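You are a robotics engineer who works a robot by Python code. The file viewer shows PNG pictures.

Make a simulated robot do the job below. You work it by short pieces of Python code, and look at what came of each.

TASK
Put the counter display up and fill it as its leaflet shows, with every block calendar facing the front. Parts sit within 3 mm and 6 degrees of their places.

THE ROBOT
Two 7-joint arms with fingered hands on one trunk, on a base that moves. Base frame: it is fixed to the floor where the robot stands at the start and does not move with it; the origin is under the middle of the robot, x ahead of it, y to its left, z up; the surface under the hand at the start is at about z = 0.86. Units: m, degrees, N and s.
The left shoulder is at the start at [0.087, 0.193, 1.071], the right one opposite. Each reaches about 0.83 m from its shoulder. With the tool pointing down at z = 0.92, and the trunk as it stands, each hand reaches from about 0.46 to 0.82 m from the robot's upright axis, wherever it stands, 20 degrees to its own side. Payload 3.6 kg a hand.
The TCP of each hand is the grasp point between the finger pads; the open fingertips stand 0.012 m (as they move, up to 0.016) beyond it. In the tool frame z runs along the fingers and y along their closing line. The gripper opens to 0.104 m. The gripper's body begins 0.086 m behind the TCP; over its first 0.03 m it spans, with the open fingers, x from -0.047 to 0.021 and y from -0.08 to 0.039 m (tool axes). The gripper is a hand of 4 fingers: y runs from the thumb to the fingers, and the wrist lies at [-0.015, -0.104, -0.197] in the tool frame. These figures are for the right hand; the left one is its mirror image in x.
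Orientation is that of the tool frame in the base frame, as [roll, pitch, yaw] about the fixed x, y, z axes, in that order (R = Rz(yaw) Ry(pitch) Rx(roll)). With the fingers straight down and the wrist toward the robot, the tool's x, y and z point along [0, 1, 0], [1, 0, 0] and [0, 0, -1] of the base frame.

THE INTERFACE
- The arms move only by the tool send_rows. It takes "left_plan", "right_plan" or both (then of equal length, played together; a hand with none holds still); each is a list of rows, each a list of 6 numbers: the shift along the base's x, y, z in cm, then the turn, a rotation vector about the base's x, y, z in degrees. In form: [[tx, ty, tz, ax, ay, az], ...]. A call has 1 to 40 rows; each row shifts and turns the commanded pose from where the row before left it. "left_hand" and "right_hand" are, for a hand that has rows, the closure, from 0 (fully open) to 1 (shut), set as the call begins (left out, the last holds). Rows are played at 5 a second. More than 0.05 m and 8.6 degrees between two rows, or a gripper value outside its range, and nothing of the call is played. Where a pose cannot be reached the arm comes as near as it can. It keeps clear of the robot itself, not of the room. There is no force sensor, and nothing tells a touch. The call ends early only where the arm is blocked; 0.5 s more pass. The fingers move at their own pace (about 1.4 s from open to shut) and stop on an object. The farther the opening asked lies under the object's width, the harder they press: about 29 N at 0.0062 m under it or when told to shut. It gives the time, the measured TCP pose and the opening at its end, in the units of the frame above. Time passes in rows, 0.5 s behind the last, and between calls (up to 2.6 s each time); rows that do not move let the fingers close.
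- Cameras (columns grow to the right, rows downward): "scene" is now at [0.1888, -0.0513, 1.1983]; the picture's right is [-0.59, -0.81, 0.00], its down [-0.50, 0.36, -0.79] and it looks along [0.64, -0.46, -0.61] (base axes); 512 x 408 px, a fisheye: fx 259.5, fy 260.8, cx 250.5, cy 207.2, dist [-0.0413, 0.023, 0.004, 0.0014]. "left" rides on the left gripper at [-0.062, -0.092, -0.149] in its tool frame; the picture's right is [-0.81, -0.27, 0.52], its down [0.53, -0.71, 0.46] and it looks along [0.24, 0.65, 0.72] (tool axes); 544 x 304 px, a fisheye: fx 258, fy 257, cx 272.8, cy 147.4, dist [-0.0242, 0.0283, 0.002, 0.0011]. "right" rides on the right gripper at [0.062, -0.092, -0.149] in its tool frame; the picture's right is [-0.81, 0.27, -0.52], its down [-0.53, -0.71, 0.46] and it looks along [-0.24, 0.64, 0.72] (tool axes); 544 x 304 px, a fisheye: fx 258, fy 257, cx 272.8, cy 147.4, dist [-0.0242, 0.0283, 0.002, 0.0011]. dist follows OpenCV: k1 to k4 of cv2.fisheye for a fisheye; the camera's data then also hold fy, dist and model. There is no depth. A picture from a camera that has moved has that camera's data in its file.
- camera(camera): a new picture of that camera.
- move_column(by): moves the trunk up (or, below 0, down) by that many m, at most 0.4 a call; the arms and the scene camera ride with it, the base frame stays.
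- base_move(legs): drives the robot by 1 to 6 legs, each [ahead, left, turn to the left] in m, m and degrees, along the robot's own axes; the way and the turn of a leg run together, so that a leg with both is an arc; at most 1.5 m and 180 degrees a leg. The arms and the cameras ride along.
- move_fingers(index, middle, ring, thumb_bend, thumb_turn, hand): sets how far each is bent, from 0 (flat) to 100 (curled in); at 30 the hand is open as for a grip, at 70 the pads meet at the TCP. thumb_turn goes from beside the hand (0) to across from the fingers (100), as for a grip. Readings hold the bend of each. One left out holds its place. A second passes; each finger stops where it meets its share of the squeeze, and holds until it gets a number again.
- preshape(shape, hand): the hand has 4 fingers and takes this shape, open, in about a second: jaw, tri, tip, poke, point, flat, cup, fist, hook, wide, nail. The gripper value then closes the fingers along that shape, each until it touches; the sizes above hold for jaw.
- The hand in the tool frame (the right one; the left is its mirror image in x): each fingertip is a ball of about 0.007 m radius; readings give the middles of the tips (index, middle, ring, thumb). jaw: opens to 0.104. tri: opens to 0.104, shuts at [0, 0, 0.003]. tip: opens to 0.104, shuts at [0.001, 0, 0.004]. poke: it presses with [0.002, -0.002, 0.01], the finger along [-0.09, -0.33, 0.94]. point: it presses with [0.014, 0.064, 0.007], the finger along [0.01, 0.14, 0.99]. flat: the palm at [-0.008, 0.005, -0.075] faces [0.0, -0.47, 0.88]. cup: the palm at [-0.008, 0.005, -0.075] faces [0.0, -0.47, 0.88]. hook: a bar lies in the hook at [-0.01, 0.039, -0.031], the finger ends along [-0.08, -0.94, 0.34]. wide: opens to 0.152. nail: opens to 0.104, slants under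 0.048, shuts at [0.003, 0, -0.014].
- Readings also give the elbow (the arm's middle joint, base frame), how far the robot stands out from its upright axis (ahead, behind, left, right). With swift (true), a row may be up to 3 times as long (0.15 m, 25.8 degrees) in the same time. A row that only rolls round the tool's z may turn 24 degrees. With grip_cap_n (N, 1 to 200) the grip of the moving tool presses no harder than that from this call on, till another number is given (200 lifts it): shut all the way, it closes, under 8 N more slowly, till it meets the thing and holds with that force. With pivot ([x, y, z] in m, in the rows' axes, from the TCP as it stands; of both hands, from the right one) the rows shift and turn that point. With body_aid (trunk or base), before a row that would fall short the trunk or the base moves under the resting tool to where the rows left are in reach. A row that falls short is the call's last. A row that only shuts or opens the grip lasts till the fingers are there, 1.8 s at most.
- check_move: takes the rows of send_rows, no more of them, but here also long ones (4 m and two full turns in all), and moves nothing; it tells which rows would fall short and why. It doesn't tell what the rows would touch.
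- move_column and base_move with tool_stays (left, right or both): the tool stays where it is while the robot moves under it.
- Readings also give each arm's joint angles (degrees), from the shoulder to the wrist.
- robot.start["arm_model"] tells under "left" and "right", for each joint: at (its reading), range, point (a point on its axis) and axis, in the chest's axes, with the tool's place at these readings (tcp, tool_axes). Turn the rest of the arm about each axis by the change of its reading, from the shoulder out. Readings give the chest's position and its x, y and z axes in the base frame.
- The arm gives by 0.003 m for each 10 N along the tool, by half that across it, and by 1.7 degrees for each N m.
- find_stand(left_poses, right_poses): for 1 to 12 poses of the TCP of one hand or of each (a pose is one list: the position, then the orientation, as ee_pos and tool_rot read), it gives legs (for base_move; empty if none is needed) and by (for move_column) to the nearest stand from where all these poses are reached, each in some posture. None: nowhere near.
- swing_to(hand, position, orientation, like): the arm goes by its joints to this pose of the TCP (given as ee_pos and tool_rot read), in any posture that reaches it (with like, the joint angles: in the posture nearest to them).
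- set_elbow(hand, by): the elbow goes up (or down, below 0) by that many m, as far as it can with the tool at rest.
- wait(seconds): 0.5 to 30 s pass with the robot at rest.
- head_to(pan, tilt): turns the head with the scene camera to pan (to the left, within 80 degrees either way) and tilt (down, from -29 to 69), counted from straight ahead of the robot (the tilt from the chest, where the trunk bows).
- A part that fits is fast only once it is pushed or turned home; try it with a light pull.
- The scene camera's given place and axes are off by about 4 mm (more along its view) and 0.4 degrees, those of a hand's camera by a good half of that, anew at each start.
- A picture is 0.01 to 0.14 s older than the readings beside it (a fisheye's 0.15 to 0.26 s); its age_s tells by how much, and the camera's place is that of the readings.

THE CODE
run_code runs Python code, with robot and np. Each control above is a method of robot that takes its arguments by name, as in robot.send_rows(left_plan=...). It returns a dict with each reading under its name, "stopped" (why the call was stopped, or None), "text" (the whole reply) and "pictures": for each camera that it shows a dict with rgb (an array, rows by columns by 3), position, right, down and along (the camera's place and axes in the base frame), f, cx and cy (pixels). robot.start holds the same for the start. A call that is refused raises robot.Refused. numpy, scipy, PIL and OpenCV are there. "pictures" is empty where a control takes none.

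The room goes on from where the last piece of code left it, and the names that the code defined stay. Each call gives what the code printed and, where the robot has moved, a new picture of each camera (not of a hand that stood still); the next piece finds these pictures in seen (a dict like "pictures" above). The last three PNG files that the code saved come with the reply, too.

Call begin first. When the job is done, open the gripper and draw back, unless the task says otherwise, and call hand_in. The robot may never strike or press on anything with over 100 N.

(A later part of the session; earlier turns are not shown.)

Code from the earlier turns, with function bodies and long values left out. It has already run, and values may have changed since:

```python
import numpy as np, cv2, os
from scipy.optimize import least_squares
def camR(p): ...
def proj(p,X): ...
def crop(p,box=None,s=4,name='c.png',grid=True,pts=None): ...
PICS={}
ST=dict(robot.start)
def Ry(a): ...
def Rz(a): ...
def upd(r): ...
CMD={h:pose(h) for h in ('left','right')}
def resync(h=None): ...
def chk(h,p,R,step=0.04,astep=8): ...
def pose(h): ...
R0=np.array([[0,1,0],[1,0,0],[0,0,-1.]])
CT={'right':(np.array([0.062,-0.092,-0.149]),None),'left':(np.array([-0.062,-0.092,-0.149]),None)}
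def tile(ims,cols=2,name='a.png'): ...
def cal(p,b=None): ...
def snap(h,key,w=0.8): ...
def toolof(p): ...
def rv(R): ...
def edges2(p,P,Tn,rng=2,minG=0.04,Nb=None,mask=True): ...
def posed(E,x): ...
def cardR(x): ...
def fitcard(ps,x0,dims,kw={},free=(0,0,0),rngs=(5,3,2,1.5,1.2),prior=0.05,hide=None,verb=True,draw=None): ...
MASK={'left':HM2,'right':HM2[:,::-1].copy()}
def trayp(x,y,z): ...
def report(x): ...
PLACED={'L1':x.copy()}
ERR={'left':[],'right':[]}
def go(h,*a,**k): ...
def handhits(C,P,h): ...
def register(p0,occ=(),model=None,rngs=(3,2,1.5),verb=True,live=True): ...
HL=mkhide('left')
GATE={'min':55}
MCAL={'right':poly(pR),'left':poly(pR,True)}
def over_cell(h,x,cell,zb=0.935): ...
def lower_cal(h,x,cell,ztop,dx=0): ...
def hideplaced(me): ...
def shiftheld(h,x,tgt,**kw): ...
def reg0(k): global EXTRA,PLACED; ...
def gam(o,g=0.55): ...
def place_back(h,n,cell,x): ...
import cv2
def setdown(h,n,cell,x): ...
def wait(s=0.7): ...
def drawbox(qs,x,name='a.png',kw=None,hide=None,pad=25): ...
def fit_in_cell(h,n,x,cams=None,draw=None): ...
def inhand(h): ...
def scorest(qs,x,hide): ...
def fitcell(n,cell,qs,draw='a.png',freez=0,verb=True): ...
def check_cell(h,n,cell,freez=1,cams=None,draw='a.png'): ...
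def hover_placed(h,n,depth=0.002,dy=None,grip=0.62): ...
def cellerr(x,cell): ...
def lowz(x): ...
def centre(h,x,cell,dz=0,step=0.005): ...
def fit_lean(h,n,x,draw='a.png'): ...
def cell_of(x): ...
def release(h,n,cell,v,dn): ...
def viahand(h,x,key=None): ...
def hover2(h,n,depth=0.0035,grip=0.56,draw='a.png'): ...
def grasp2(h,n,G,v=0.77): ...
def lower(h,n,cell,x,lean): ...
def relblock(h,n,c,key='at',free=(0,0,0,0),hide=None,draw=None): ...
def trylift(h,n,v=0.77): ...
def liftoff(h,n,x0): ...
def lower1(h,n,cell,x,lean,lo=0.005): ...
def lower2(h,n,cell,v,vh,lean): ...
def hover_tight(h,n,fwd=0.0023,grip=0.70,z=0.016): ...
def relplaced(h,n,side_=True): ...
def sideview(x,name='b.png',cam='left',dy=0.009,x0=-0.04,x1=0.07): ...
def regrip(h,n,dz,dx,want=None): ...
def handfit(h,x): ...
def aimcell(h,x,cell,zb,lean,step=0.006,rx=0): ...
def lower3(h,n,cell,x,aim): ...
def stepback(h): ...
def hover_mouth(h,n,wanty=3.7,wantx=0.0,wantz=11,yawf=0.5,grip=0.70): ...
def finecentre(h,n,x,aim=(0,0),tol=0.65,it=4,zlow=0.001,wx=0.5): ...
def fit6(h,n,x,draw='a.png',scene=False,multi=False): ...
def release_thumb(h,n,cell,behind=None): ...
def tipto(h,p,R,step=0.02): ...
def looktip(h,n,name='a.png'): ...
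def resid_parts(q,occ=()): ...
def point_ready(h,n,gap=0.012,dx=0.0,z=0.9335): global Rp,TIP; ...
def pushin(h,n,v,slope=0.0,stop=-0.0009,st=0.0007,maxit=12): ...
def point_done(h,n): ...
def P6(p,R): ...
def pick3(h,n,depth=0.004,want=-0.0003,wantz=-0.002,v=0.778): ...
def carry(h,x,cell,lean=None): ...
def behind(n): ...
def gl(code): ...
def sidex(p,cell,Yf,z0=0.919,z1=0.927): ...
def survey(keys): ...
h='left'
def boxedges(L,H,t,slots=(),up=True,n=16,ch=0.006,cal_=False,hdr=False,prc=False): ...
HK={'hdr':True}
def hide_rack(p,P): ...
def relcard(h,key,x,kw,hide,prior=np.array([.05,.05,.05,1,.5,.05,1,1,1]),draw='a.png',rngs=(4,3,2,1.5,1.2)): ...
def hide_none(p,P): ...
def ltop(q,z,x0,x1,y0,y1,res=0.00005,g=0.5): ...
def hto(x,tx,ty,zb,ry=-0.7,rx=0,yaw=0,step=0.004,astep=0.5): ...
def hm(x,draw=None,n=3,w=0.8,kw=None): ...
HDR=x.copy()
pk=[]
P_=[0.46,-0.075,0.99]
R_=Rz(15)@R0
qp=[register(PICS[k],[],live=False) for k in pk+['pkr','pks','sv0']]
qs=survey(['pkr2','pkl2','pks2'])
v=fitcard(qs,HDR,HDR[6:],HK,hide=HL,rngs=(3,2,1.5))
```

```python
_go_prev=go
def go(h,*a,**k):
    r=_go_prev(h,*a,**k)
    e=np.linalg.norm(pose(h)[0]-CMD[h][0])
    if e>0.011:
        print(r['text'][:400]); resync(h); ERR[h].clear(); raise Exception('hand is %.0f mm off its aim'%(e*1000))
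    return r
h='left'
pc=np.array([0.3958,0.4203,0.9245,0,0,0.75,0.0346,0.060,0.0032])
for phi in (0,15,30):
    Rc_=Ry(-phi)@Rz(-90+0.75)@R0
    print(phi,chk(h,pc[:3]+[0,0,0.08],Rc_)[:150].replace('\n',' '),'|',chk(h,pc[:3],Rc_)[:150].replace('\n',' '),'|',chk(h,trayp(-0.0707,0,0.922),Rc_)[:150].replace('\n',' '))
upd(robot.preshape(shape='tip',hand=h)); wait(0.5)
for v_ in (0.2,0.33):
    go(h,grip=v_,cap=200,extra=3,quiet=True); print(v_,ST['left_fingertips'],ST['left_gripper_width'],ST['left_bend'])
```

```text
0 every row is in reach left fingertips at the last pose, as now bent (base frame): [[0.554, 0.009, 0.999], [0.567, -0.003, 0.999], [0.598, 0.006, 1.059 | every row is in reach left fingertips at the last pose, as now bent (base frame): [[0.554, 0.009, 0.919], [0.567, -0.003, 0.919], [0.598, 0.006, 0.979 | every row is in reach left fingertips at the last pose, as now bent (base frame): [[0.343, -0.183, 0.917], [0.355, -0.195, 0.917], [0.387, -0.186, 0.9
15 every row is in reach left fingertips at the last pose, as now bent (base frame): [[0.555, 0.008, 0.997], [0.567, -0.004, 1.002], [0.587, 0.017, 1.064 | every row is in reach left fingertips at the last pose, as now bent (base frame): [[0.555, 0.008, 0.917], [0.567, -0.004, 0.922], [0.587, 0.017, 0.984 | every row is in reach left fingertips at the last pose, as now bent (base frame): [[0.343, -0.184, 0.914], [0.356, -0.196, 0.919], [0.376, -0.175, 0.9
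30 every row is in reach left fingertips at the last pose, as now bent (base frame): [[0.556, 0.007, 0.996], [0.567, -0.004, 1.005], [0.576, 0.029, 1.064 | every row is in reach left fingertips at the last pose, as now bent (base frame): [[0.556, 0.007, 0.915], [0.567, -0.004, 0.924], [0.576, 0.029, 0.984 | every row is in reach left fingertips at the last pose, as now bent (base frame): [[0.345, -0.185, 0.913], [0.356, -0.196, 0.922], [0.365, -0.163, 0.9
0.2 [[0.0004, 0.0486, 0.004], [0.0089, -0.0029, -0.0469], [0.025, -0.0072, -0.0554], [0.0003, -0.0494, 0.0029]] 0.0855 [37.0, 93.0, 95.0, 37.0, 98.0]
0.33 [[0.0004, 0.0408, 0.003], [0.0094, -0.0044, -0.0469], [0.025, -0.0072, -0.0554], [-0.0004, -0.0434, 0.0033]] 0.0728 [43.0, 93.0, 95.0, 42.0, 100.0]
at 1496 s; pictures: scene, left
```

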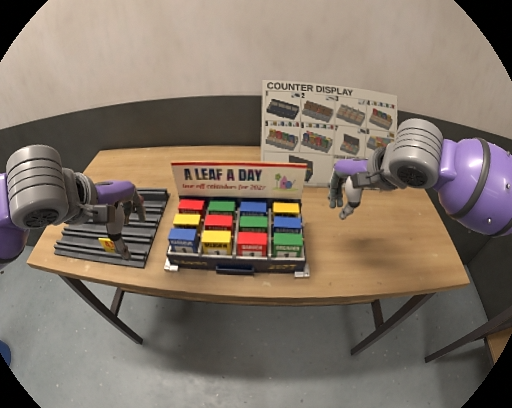

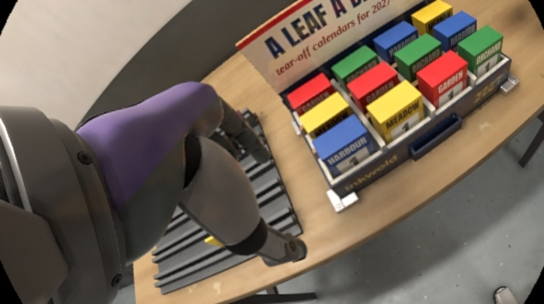

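```python
Rc_=Ry(-15)@Rz(-90+0.75)@R0
go(h,pc[:3]+[-0.015,0,0.085],Rc_,grip=0.17); print(ST['left_joint angles'])
go(h,pc[:3]+[-0.008,0,0.045],quiet=True); go(h,pc[:3]+[-0.004,0,0.025],step=0.008)
upd(robot.head_to(pan=25,tilt=42)); snap('scene','ps0',0.8); snap(h,'pl0',0)
PK={'prc':True}
u=proj(cal(PICS['ps0']),pc[None,:3])[0]
tile([crop(PICS['pl0'],s=2,name=None,grid=False,pts=proj(cal(PICS['pl0']),posed(boxedges(*pc[6:],**PK),pc)[0])),crop(PICS['ps0'],(u[0]-60,u[1]-90,u[0]+60,u[1]+30),s=5,name=None,grid=False)],cols=1,name='a.png')
```

```text
left at [0.3777 0.4209 1.0084] err mm [-3.1  0.6 -1.1] deg [-0.   0.1  0.2] w 0.0888 t 1500.2
[70.9, 81.5, -46.6, 99.5, 118.5, -70.7, -84.0]
left at [0.3894 0.4197 0.9489] err mm [-2.4 -0.6 -0.6] deg [ 0.  -0.1  0.1] w 0.0888 t 1502.0
at 1504 s; pictures: scene, left, a.png
```

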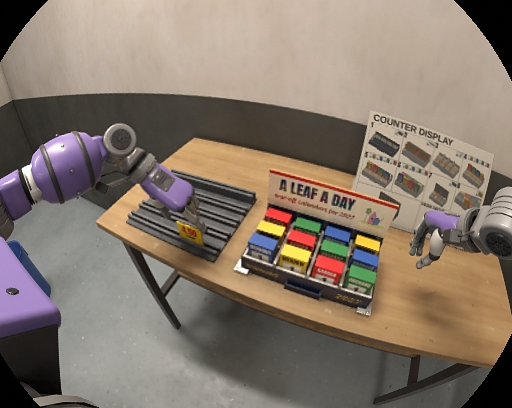

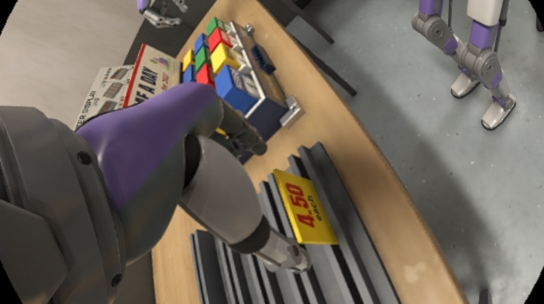

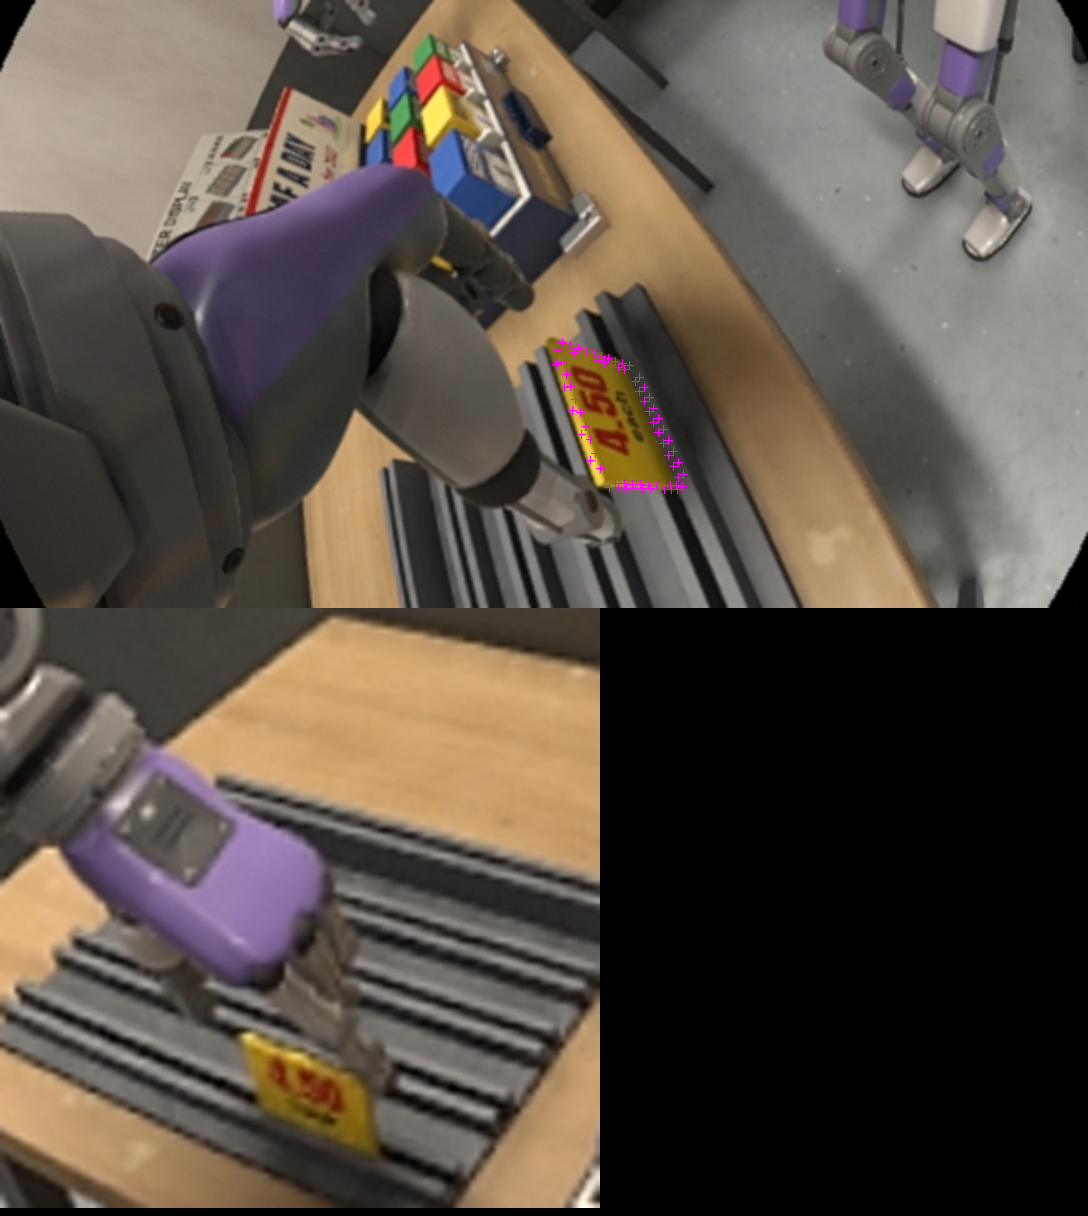

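```python
print(MASK['left'].shape, MASK['left'].dtype, MASK['left'].max())
Mt=np.zeros((304,544),np.uint8)
cv2.fillPoly(Mt,[np.array([(0,100),(75,115),(190,78),(215,82),(225,100),(250,118),(270,145),(266,160),(240,168),(245,195),(268,222),(305,240),(316,262),(305,276),(262,275),(230,254),(185,212),(160,255),(120,275),(110,304),(0,304)])],1)
MASK['left']=Mt
def hide_r2(p,P): return P[:,2]<0.884
qs=[register(PICS['pl0'],[],live=False),register(PICS['ps0'],[],live=False),qp[1],qp[2]]
def hide_r3(p,P):
    return (P[:,2]<0.884)|(handhits(p['position'],P,'left') if p['cam']=='scene' else False)
v=fitcard(qs,pc,pc[6:],PK,free=(1,0,1),hide=hide_r3,rngs=(4,3,2,1.5,1.2),draw='a.png'); print(v)
v1=relcard(h,'pl0',v,PK,hide_r2,draw=None,prior=np.array([.05,.05,.05,1,.3,.3,1,1,1]),rngs=(3,2,1.5,1.2))
```

```text
(304, 544) uint8 1
[l 55 0.17 0.4] [s 119 0.22 0.4] 32/0.18 10/0.43 35/0.69 18/0.42 sd [0.21 0.2  0.32] [0.43 0.37 0.25]
[ 0.3952  0.4217  0.9281 -6.9457 -5.4417 -4.3212  0.035   0.06    0.    ]
38/0.09 sd [0.61 0.41 0.84] [0.84 1.33 0.63]
in tool [ 1.2 -0.3 12.1] [-11.37   9.07  88.45] [ 0.3915  0.4227  0.934  -1.5031 -2.0964 -0.5141]
at 1504 s; pictures: a.png
```

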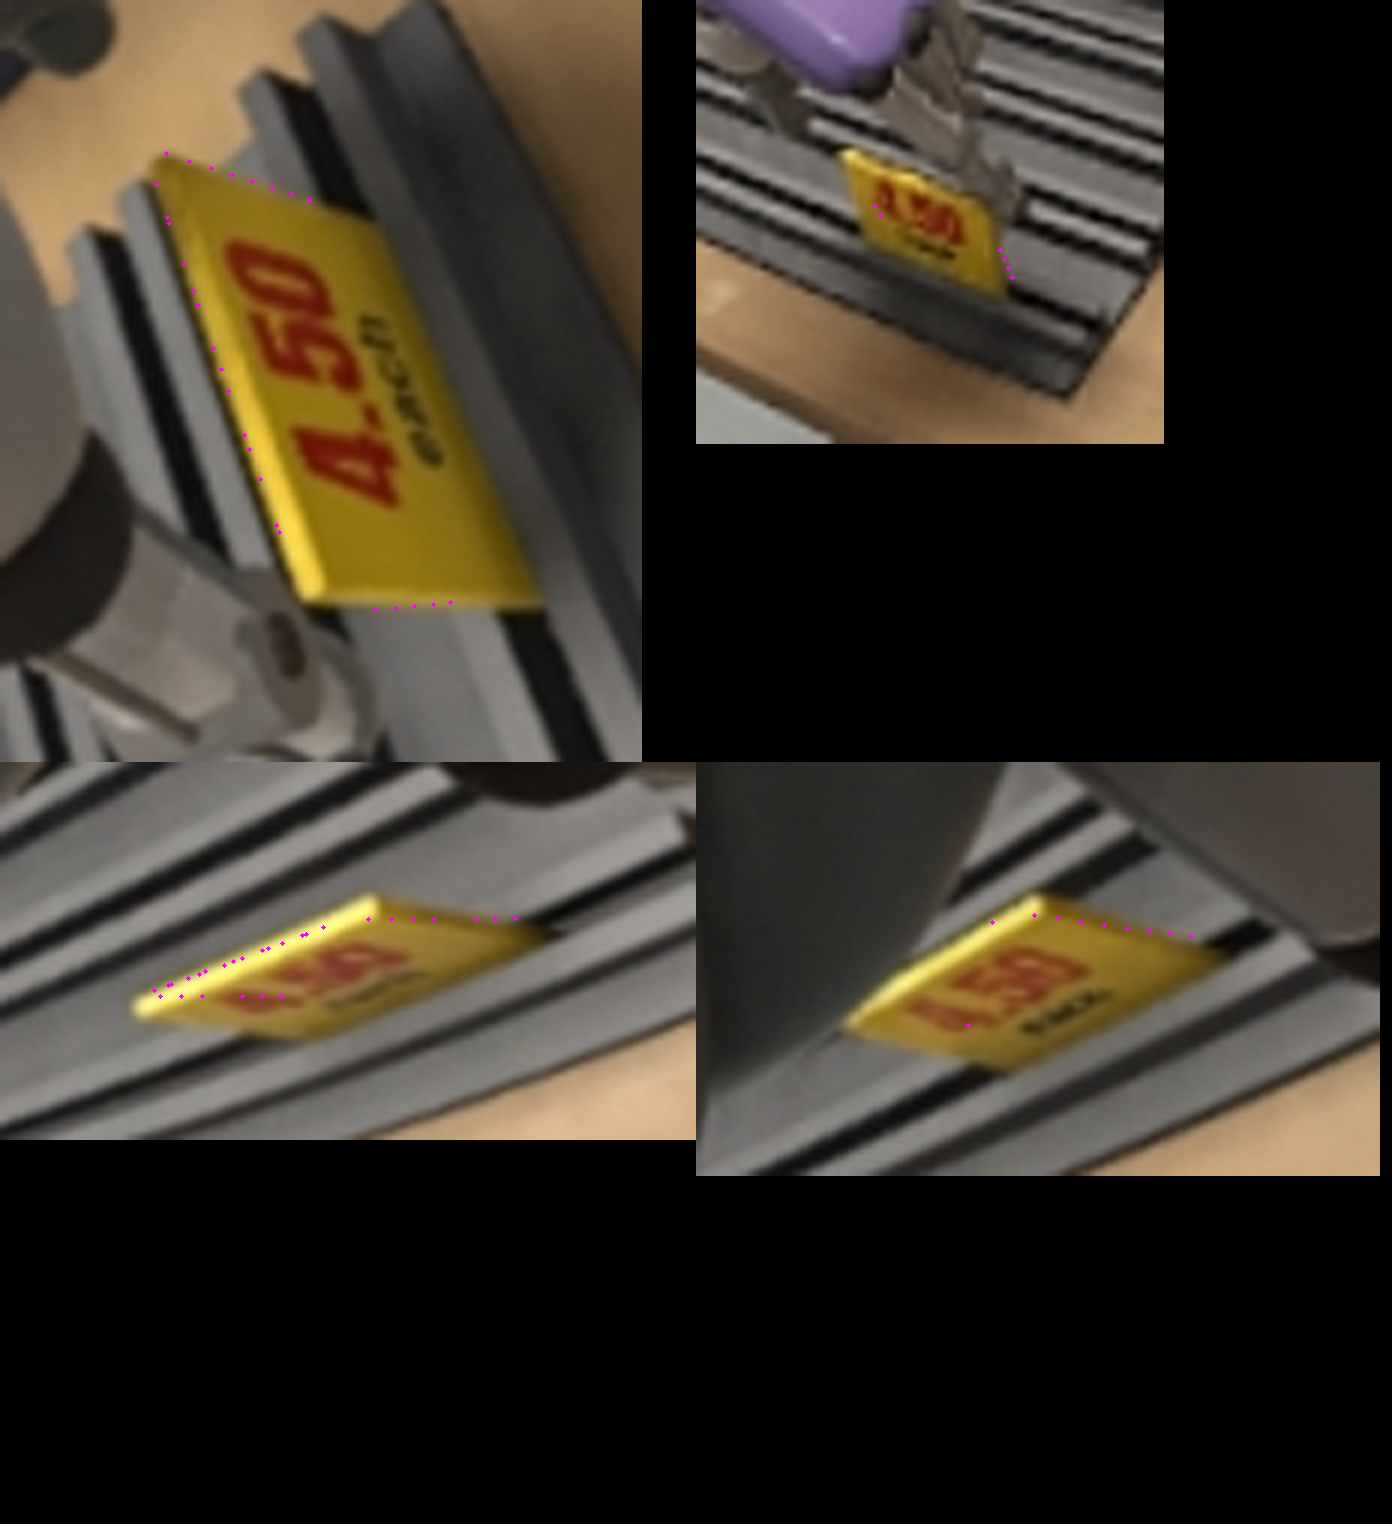

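```python
def fitsil(ps,x0,sig=(3,3,3,2,3,2,0,0,0),rngs=(4,2.5,1.5,1.2),hide=None,verb=True,draw=None,minG=0.08):
    x=np.array(x0,float); sc=np.array(sig)*[1e-3,1e-3,1e-3,1,1,1,1e-3,1e-3,1e-3]; z=np.zeros(9)
    def E_(xx):
        E=boxedges(*xx[6:],prc=True); L,H,t=xx[6:]
        return posed(E,xx)
    for rng in rngs:
        P,(T,N,F1,F2),R=E_(x+z*sc); obs=[]
        for p in ps:
            v=p['position']-P; v/=np.linalg.norm(v,axis=1)[:,None]; vis=(np.sum(v*F1,1)>0)^(np.sum(v*F2,1)>0)
            if hide is not None: vis&=~hide(p,P)
            ii=np.where(vis)[0]; idx,uv,n=edges2(p,P[ii],T[ii],rng,minG); obs.append((ii[idx],uv,n))
        def f(z,split=False):
            P=E_(x+z*sc)[0]
            r=[np.sum((proj(p,P[idx])-uv)*n,1)/0.3 if len(idx) else np.zeros(0) for p,(idx,uv,n) in zip(ps,obs)]
            return r if split else np.concatenate(r+[z])
        s=least_squares(f,z,loss='cauchy',f_scale=max(1,rng),max_nfev=25); z=s.x
    xx=x+z*sc; GATE['sil']=sum(np.exp(-(a*0.3/0.4)**2).sum() for a in f(z,True))
    if verb: print(' '.join(f'{len(a)}/{np.median(np.abs(a))*0.3*1.48 if len(a) else 0:.2f}' for a in f(z,True)),'sc %.0f'%GATE['sil'],end=' ')
    if draw:
        ims=[]; P=E_(xx)[0]
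        for p,(idx,uv,n) in zip(ps,obs):
            u=proj(p,P); lo=np.maximum(u.min(0)-22,0); hi=np.minimum(u.max(0)+22,p['rgb'].shape[1::-1]); s_=min(7,640/(hi-lo).max())
            lo=lo.astype(int); o=gam(crop(p,(*lo,*hi),s=s_,name=None,grid=False),0.75).copy()
            for a in proj(p,P[idx]): cv2.circle(o,tuple(int(round(v)) for v in (a-lo+.5)*s_-.5),2,(255,0,255),-1)
            ims.append(o)
        tile(ims,cols=3,name=draw)
    return xx
def intool(h,q,v):
    t,Rc=CT[h]; C=camR(q); Rt=Rc@C.T@cardR(v); p=t+Rc@(C.T@(v[:3]-q['position']))
    ends_=[p+Rt@[0,s*v[6],-0.008] for s in (1,-1)]
    return np.round(p*1000,1),np.round(np.array(ends_)*1000,1).tolist()
qs[2]['mask']=MCAL['left']; qs[3]['mask']=MCAL['left']
v=fitsil(qs,pc,sig=(3,3,3,0.3,2,1.5,1,0,0.3),hide=hide_r2,draw='a.png'); print(v)
v1=fitsil(qs[:1],v,sig=(2,2,0.7,0.3,0.7,0.7,0,0,0),hide=hide_r2); print(v1,intool(h,qs[0],v1))
```

```text
18/0.19 14/0.18 18/0.13 13/0.11 sc 53 [ 0.395   0.4198  0.9262  0.0375 -0.0515  0.8959  0.0353  0.06    0.0032]
18/0.17 sc 16 [0.3952 0.4197 0.926  0.0507 0.0731 0.808  0.0353 0.06   0.0032] (array([ 3.1,  2.9, 20.5]), [[1.0, -32.4, 28.1], [1.0, 38.1, 28.4]])
at 1504 s; pictures: a.png
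```

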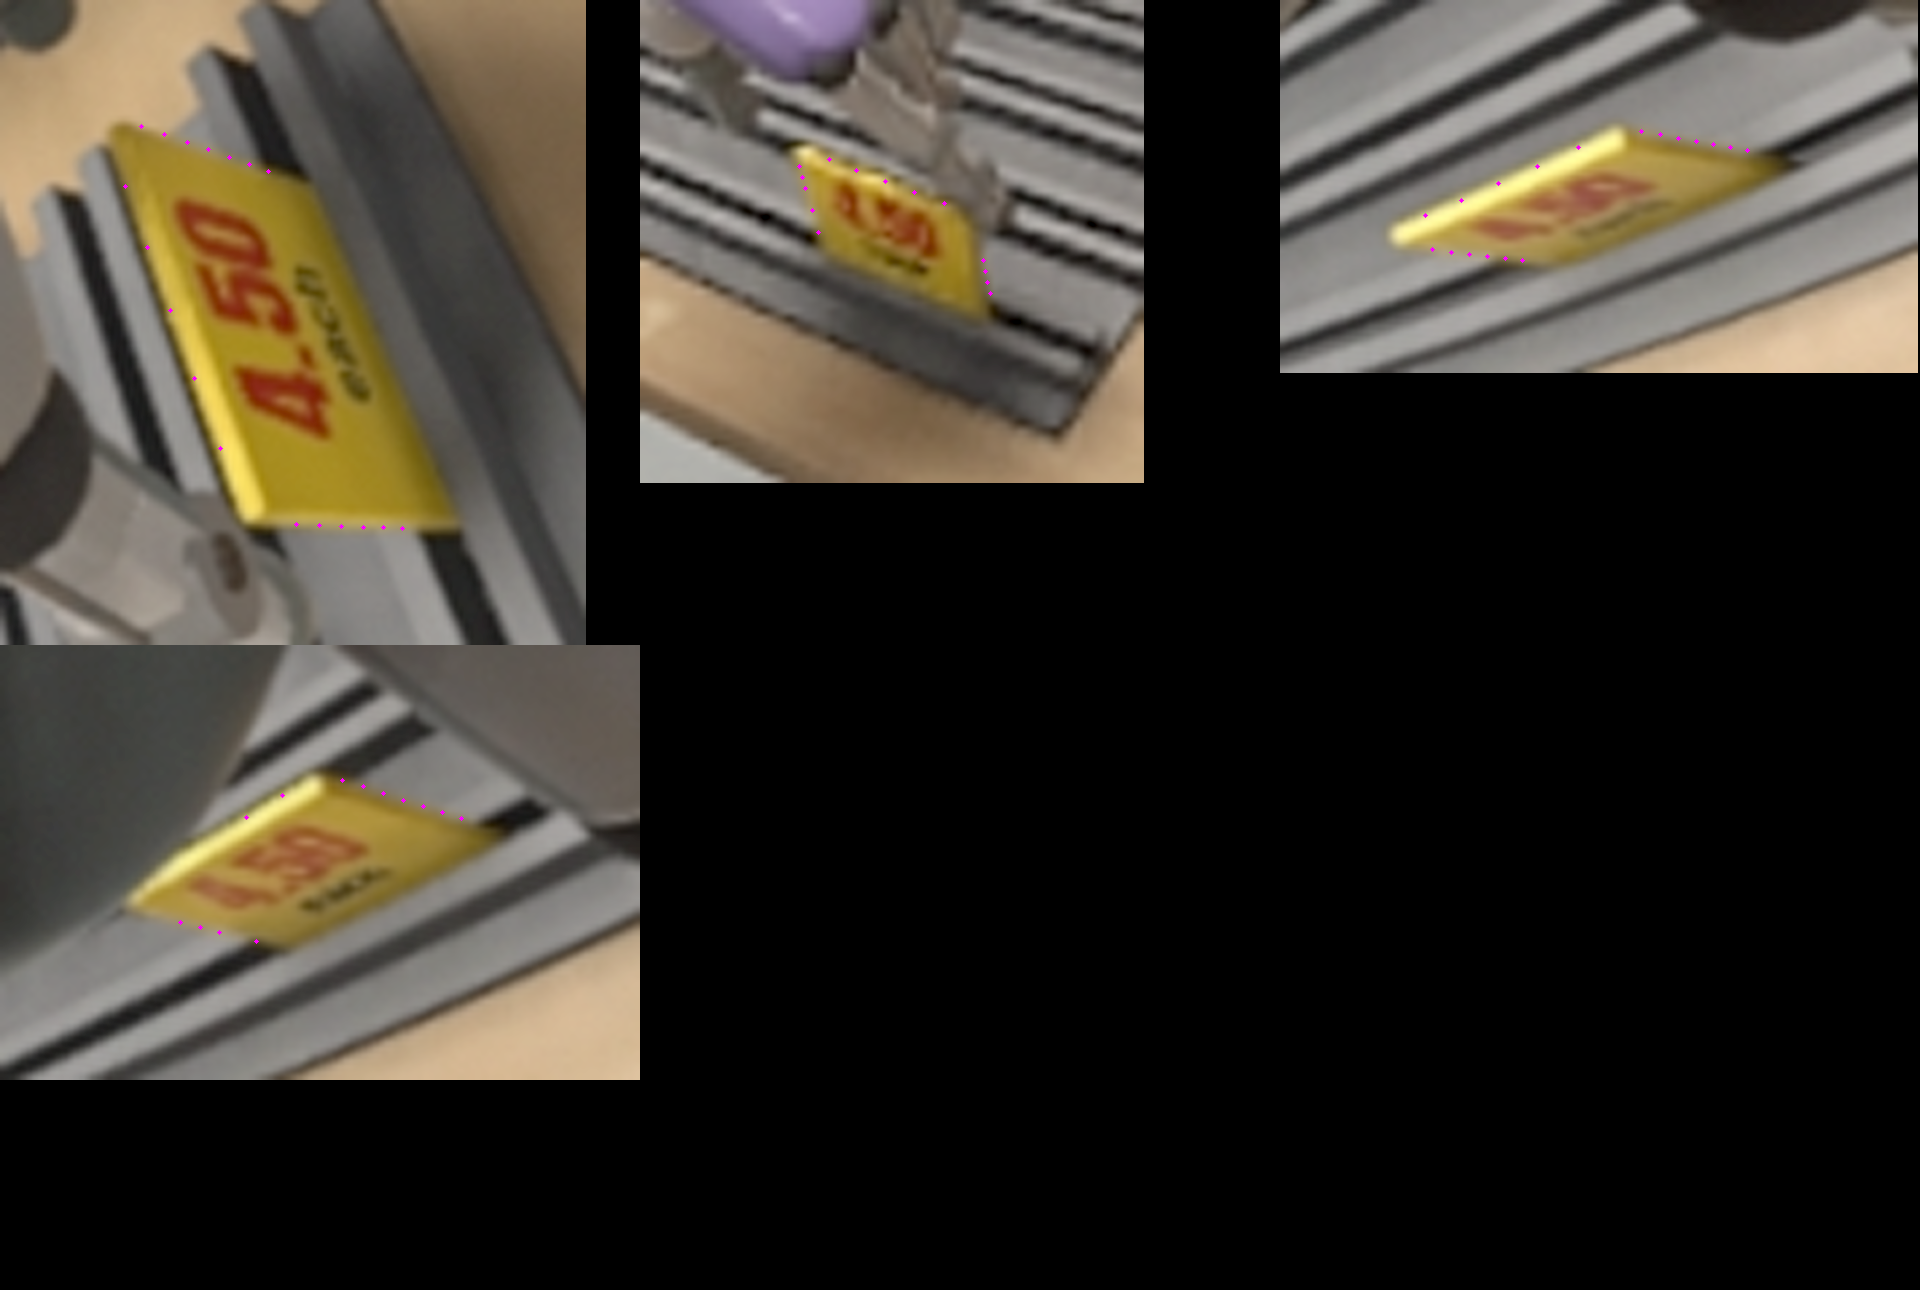

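```python
pc=v.copy(); pc[3:5]=0
def relp(x,key='pl1',draw=None):
    q=cal(snap(h,key,0.6)); v=fitsil([q],x,sig=(2.5,2.5,0.7,0.3,0.7,0.7,0,0,0),hide=hide_r2,draw=draw); p,e=intool(h,q,v); e=np.array(e)
    print(np.round(v[:6],4),e.tolist(),np.round(np.array(ST['left_fingertips'])[[3,0]]*1000,1).tolist()); return v,e.mean(0)/1000
go(h,CMD[h][0]+Rc_@np.array([0.0008,0.0038,0.015]),step=0.005,quiet=True)
v,m=relp(pc)
go(h,CMD[h][0]+Rc_@(m-[0.0002,-0.0009,0.0032]),step=0.003,quiet=True)
v,m=relp(pc); print(m)
q=cal(PICS['pl1']); pm,Rm=toolof(q) if False else (None,None)
t_,Rc=CT[h]; tipsW=q['position']+(camR(q)@Rc.T@(np.array(ST['left_fingertips'])-t_).T).T
crop(gam(PICS['pl1']['rgb'],0.7),(220,120,360,290),s=6,name='a.png',grid=False,pts=proj(q,tipsW[[0,3]]));
```

```text
17/0.17 sc 12 [ 0.3946  0.4197  0.9285 -0.1619 -0.0153  1.7439] [[-1.4, -35.7, 9.8], [-0.4, 34.8, 10.1]] [[-0.2, -51.0, 3.2], [-0.2, 50.0, 4.3]]
14/0.15 sc 13 [ 0.3966  0.4197  0.9271 -0.073   0.0093  0.9771] [[0.9, -36.0, 4.4], [1.0, 34.5, 4.8]] [[-0.2, -51.0, 3.2], [-0.2, 50.0, 4.3]]
[ 0.0009 -0.0008  0.0046]
at 1507 s; pictures: scene, left, a.png
```

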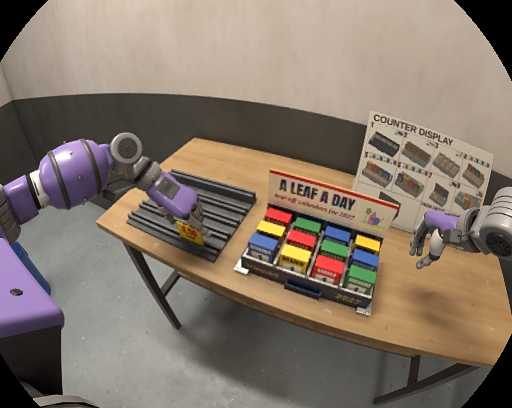

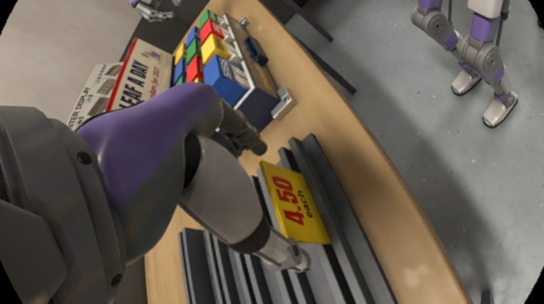

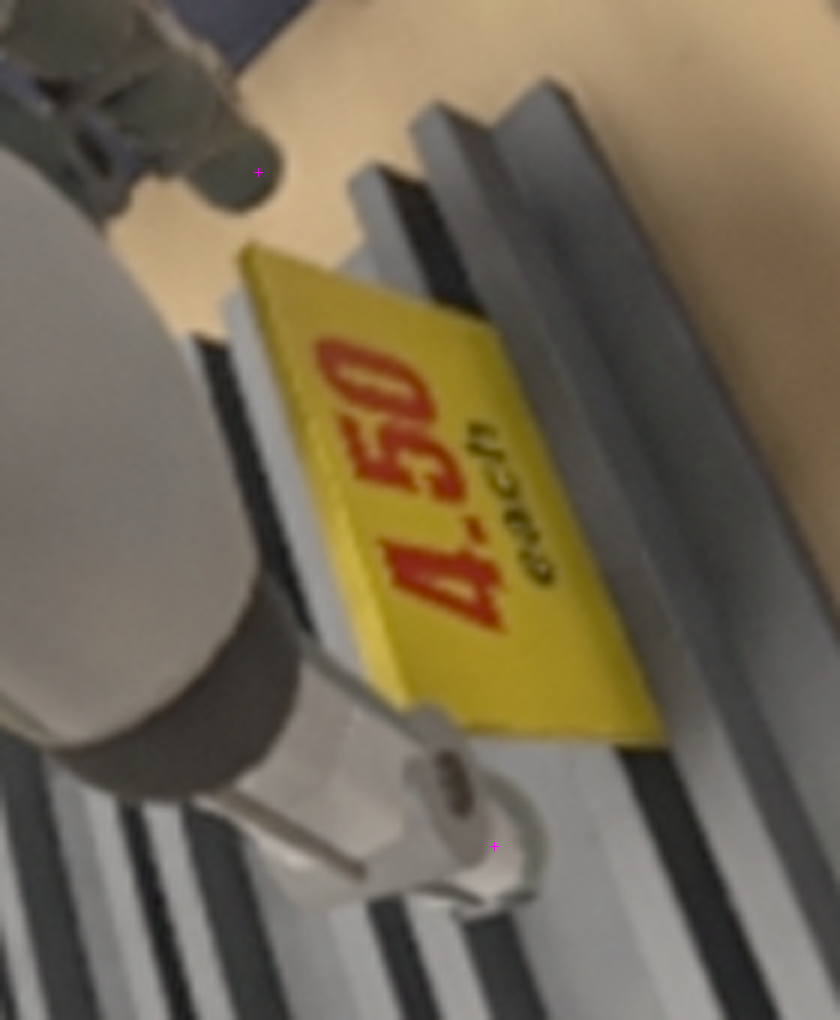

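```python
go(h,grip=0.29,cap=200,extra=2,quiet=True); v,m=relp(pc,'pl2')
go(h,grip=0.36,cap=200,extra=4,quiet=True); v,m=relp(pc,'pl3'); print(ST['left_gripper_width'])
go(h,CMD[h][0]+[0,0,0.007],step=0.002,quiet=True); p2=pc.copy(); p2[2]+=0.007; v,m=relp(p2,'pl4'); print(ST['left_gripper_width'])
tile([crop(gam(PICS[k]['rgb'],0.7),(230,130,350,280),s=5,name=None,grid=False) for k in ('pl2','pl3','pl4')],cols=3,name='a.png')
```

```text
15/0.28 sc 11 [ 0.3941  0.4193  0.9259 -0.0252 -0.2011  2.1771] [[-2.5, -35.8, 4.6], [-1.0, 34.7, 5.4]] [[-0.6, -41.7, 2.8], [-0.2, 41.6, 4.1]]
14/0.32 sc 9 [ 0.3944  0.4189  0.9262 -0.09    0.0364  2.6182] [[-2.6, -35.3, 4.4], [-0.5, 35.2, 5.3]] [[0.1, -41.3, 3.1], [-0.1, 40.9, 4.3]]
0.0667
17/0.12 sc 15 [ 0.3965  0.4185  0.9332 -0.0937  0.2649  1.0829] [[1.1, -33.6, 4.3], [1.3, 37.0, 4.4]] [[-0.1, -42.0, 3.4], [-0.1, 40.9, 4.3]]
0.0666
at 1514 s; pictures: scene, left, a.png
```

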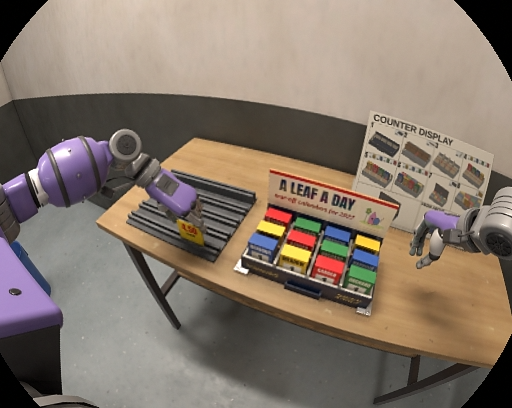

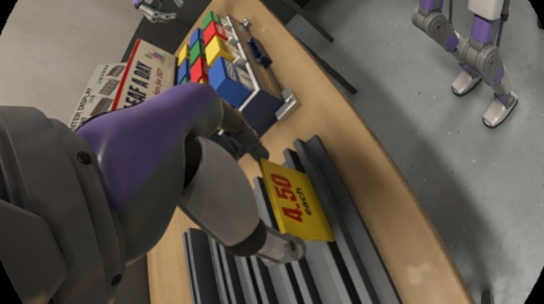

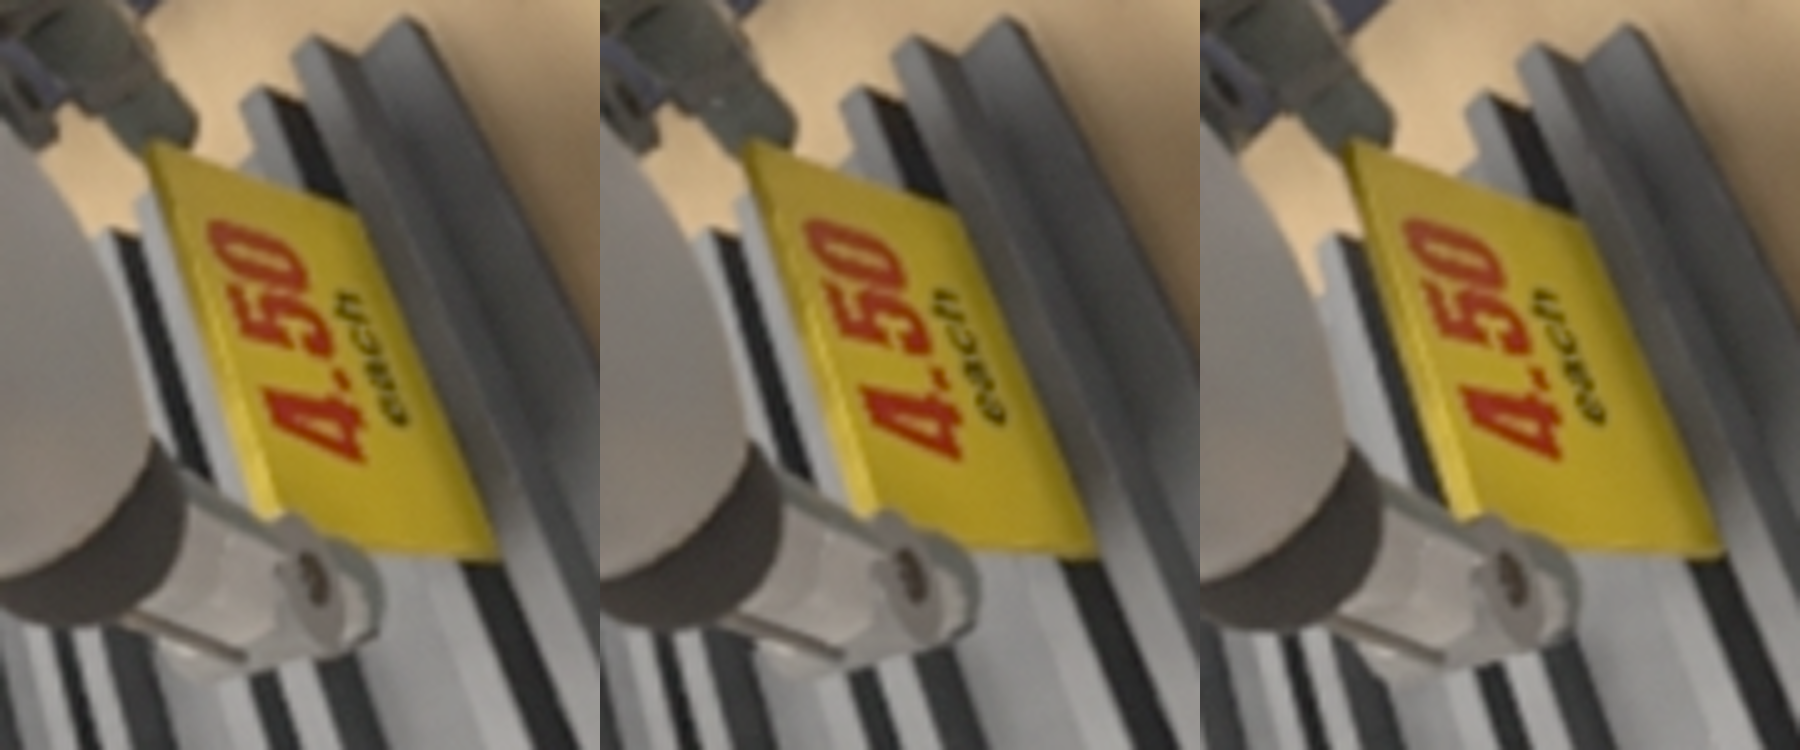

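```python
go(h,CMD[h][0]+[0,0,-0.0065],step=0.002,quiet=True); go(h,grip=0.2,extra=3,quiet=True)
go(h,CMD[h][0]+[0,0,-0.0025],step=0.001,quiet=True); v,m=relp(pc,'pl2')
go(h,grip=0.325,cap=200,extra=4,quiet=True); v,m=relp(pc,'pl3'); print(ST['left_gripper_width'])
go(h,CMD[h][0]+[0,0,0.007],step=0.002,quiet=True); v,m=relp(p2,'pl4'); print(ST['left_gripper_width'])
wait(3); v,m=relp(p2,'pl5')
tile([crop(gam(PICS[k]['rgb'],0.7),(230,130,350,280),s=5,name=None,grid=False) for k in ('pl3','pl4','pl5')],cols=3,name='a.png')
```

```text
16/0.25 sc 11 [ 0.394   0.4201  0.9256 -0.0171 -0.0948  2.9928] [[-2.8, -35.5, 4.1], [-0.4, 34.9, 5.0]] [[1.1, -50.4, 3.3], [-0.6, 48.6, 3.6]]
14/0.19 sc 12 [ 0.3968  0.4187  0.9268 -0.131   0.0532  1.377 ] [[1.1, -33.9, 4.0], [1.6, 36.6, 4.2]] [[-0.2, -42.2, 2.7], [0.4, 42.5, 4.1]]
0.0692
16/0.08 sc 14 [0.3981 0.4185 0.9327 0.0267 0.1104 1.1169] [[1.8, -33.9, 4.6], [2.1, 36.6, 4.8]] [[-0.2, -42.2, 2.7], [0.4, 42.5, 4.1]]
0.0692
16/0.13 sc 14 [0.398  0.4186 0.9328 0.0171 0.064  1.1473] [[1.8, -34.0, 4.4], [2.0, 36.6, 4.7]] [[-0.2, -42.2, 2.7], [0.4, 42.5, 4.1]]
at 1526 s; pictures: scene, a.png
```

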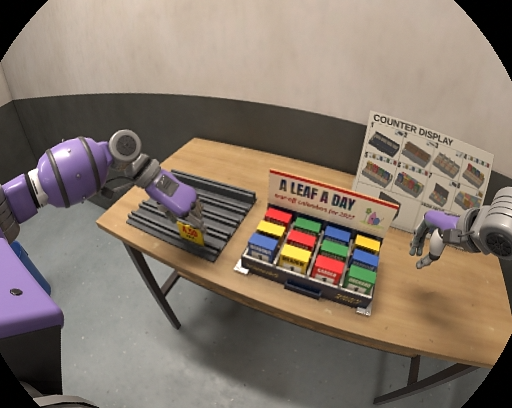

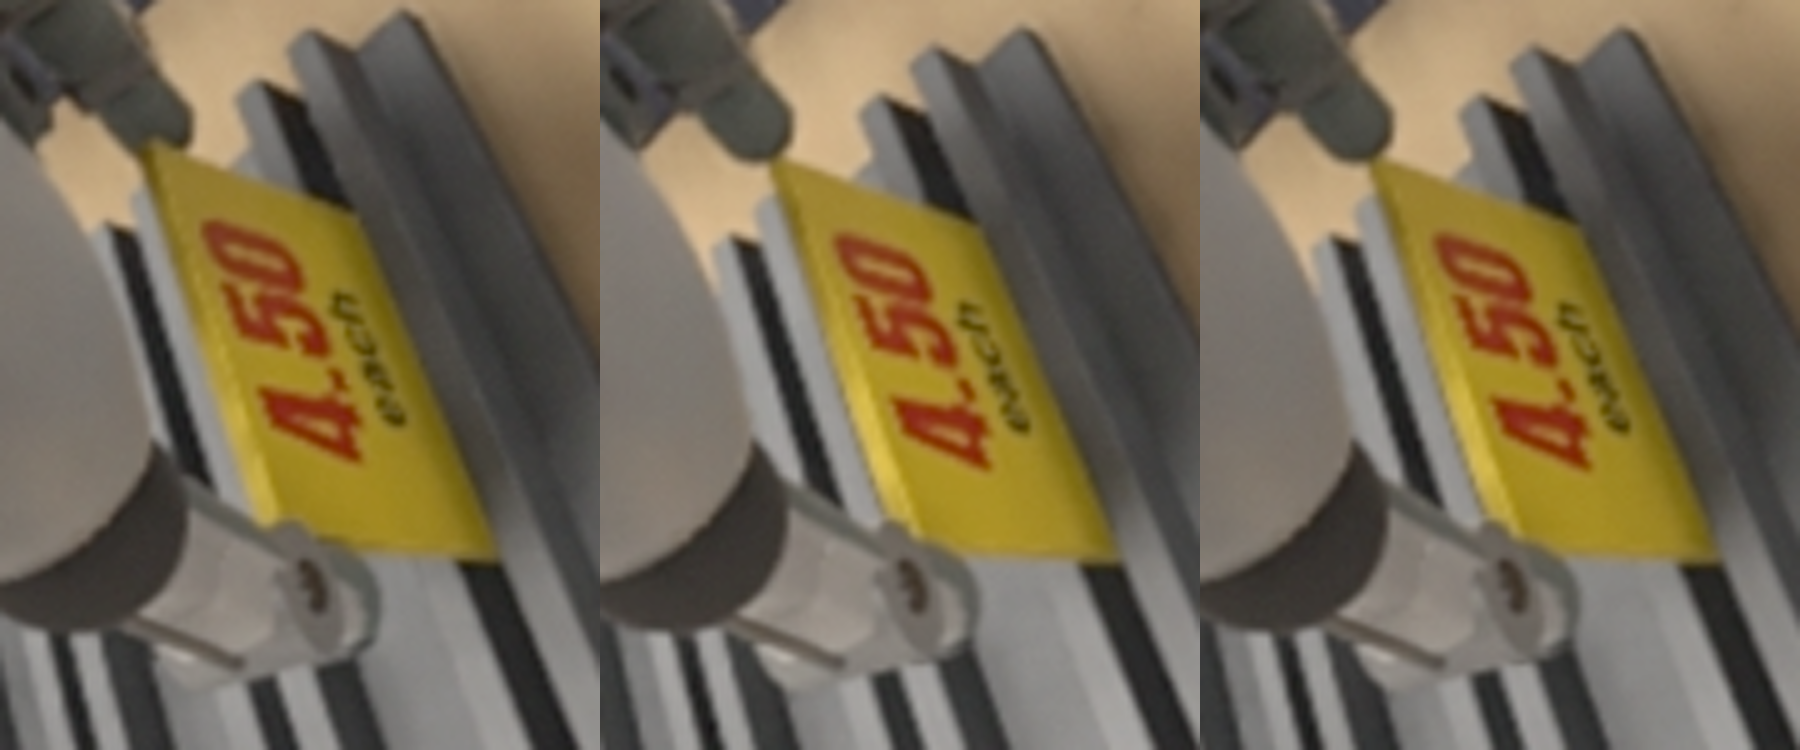

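```python
go(h,grip=0.2,extra=3,quiet=True)
go(h,CMD[h][0]+[0,0,-0.011],step=0.002,quiet=True); v,m=relp(pc,'pl2')
go(h,grip=0.365,cap=200,extra=4,quiet=True); v,m=relp(pc,'pl3'); print(ST['left_gripper_width'])
go(h,CMD[h][0]+[0,0,0.008],step=0.002,quiet=True); v,m=relp(p2,'pl4'); print(ST['left_gripper_width'])
wait(3); v,m=relp(p2,'pl5')
tile([crop(gam(PICS[k]['rgb'],0.7),(230,130,350,280),s=5,name=None,grid=False) for k in ('pl3','pl4','pl5')],cols=3,name='a.png')
```

```text
11/0.06 sc 10 [ 0.3971  0.4186  0.9264 -0.0122 -0.0917  0.9746] [[2.6, -34.2, 0.4], [2.8, 36.3, 0.6]] [[-0.4, -50.1, 2.9], [0.0, 49.5, 3.3]]
11/0.12 sc 10 [ 0.3971  0.4197  0.9262 -0.0093  0.1422  0.9173] [[2.7, -35.2, 0.6], [2.8, 35.3, 0.8]] [[0.8, -42.9, 3.8], [0.7, 38.8, 4.3]]
0.0664
16/0.14 sc 14 [ 0.396   0.4193  0.9332 -0.0477 -0.0625  1.1442] [[2.2, -35.8, 0.0], [2.5, 34.7, 0.3]] [[-0.2, -44.4, 2.0], [0.7, 38.8, 4.3]]
0.0655
16/0.10 sc 15 [ 0.396   0.4192  0.9331 -0.0302 -0.0639  1.2127] [[2.3, -35.7, 0.1], [2.6, 34.8, 0.4]] [[-0.2, -44.4, 2.0], [0.7, 38.8, 4.3]]
at 1537 s; pictures: scene, left, a.png
```

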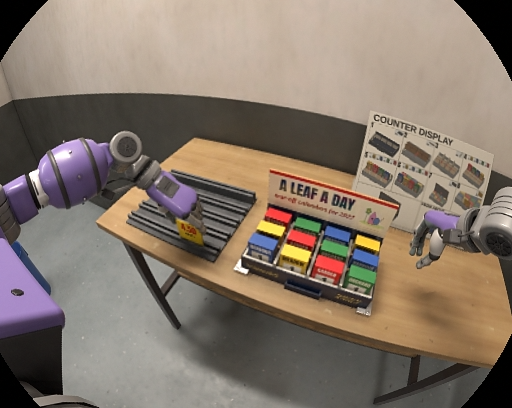

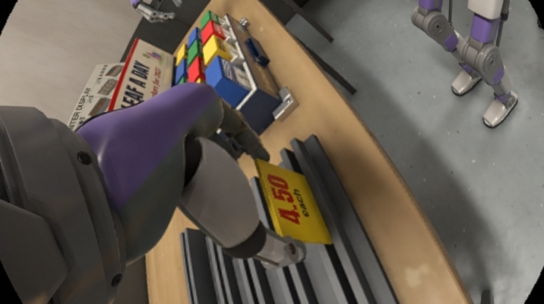

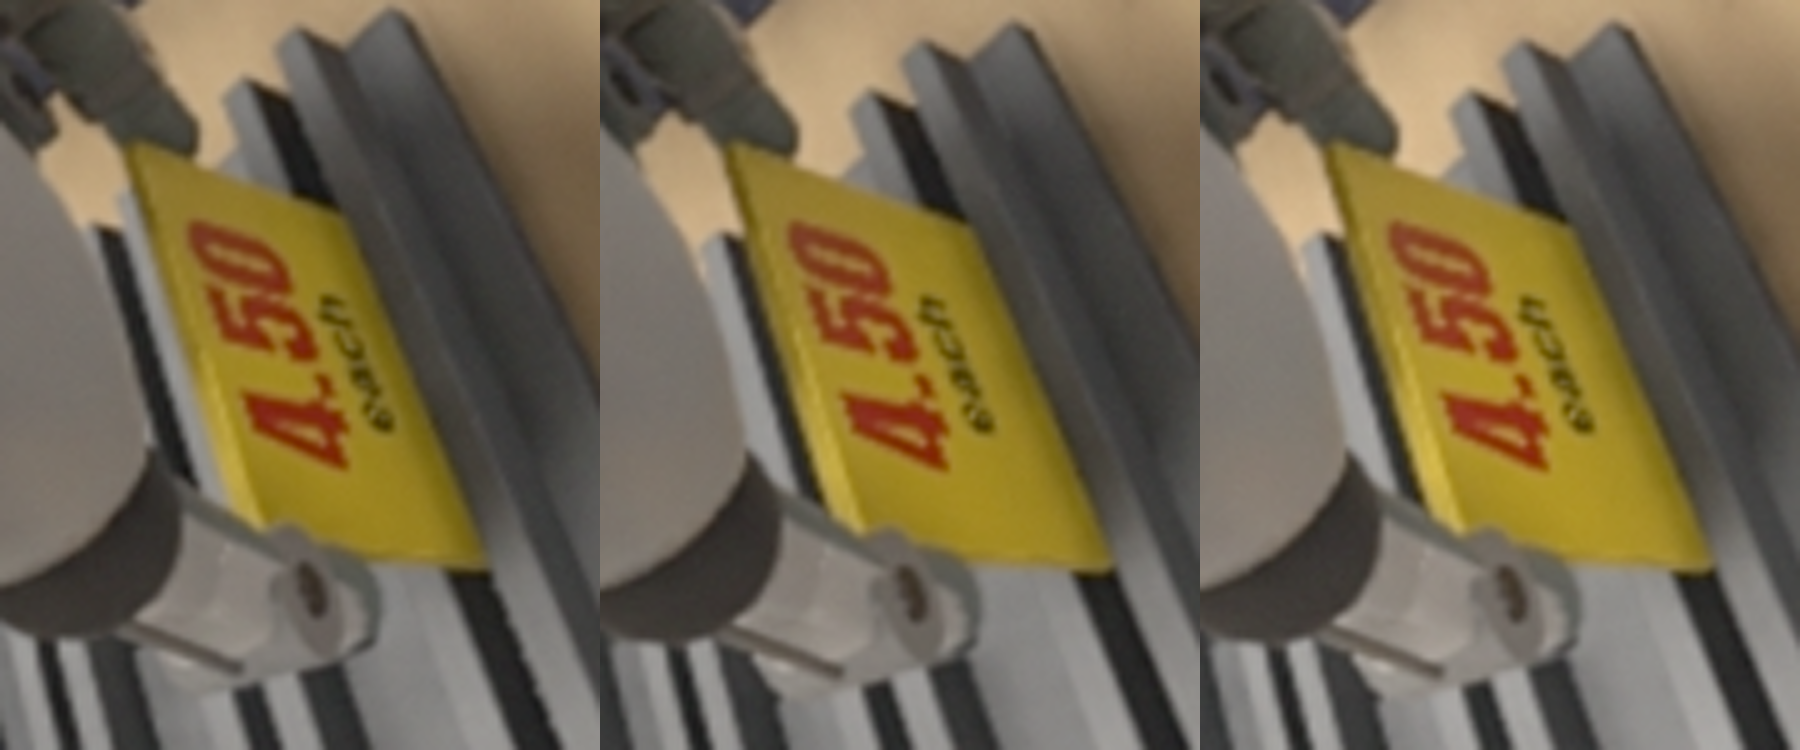

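```python
go(h,CMD[h][0]+[0,0,0.025],step=0.004,quiet=True); x=v.copy(); x[2]+=0.025
wait(1.0); qs=[register(snap(c,'m_'+c,0),[],live=False) for c in ('left','scene')]
x=fitsil(qs,x,sig=(2,2,2,1,3,1,0.3,2,0),hide=None,draw='a.png'); print(x,intool(h,qs[0],x),ST['left_gripper_width'])
```

```text
[l 58 0.18 2.2] [s 120 0.22 0.3] 28/0.13 21/0.49 sc 35 [ 0.3941  0.4201  0.9607 -0.0352  0.1005  0.8986  0.0344  0.0593  0.0032] (array([ 3.6, -1.8, -9.5]), [[1.5, -36.2, -1.9], [1.5, 32.6, -1.7]]) 0.0655
at 1540 s; pictures: scene, left, a.png
```

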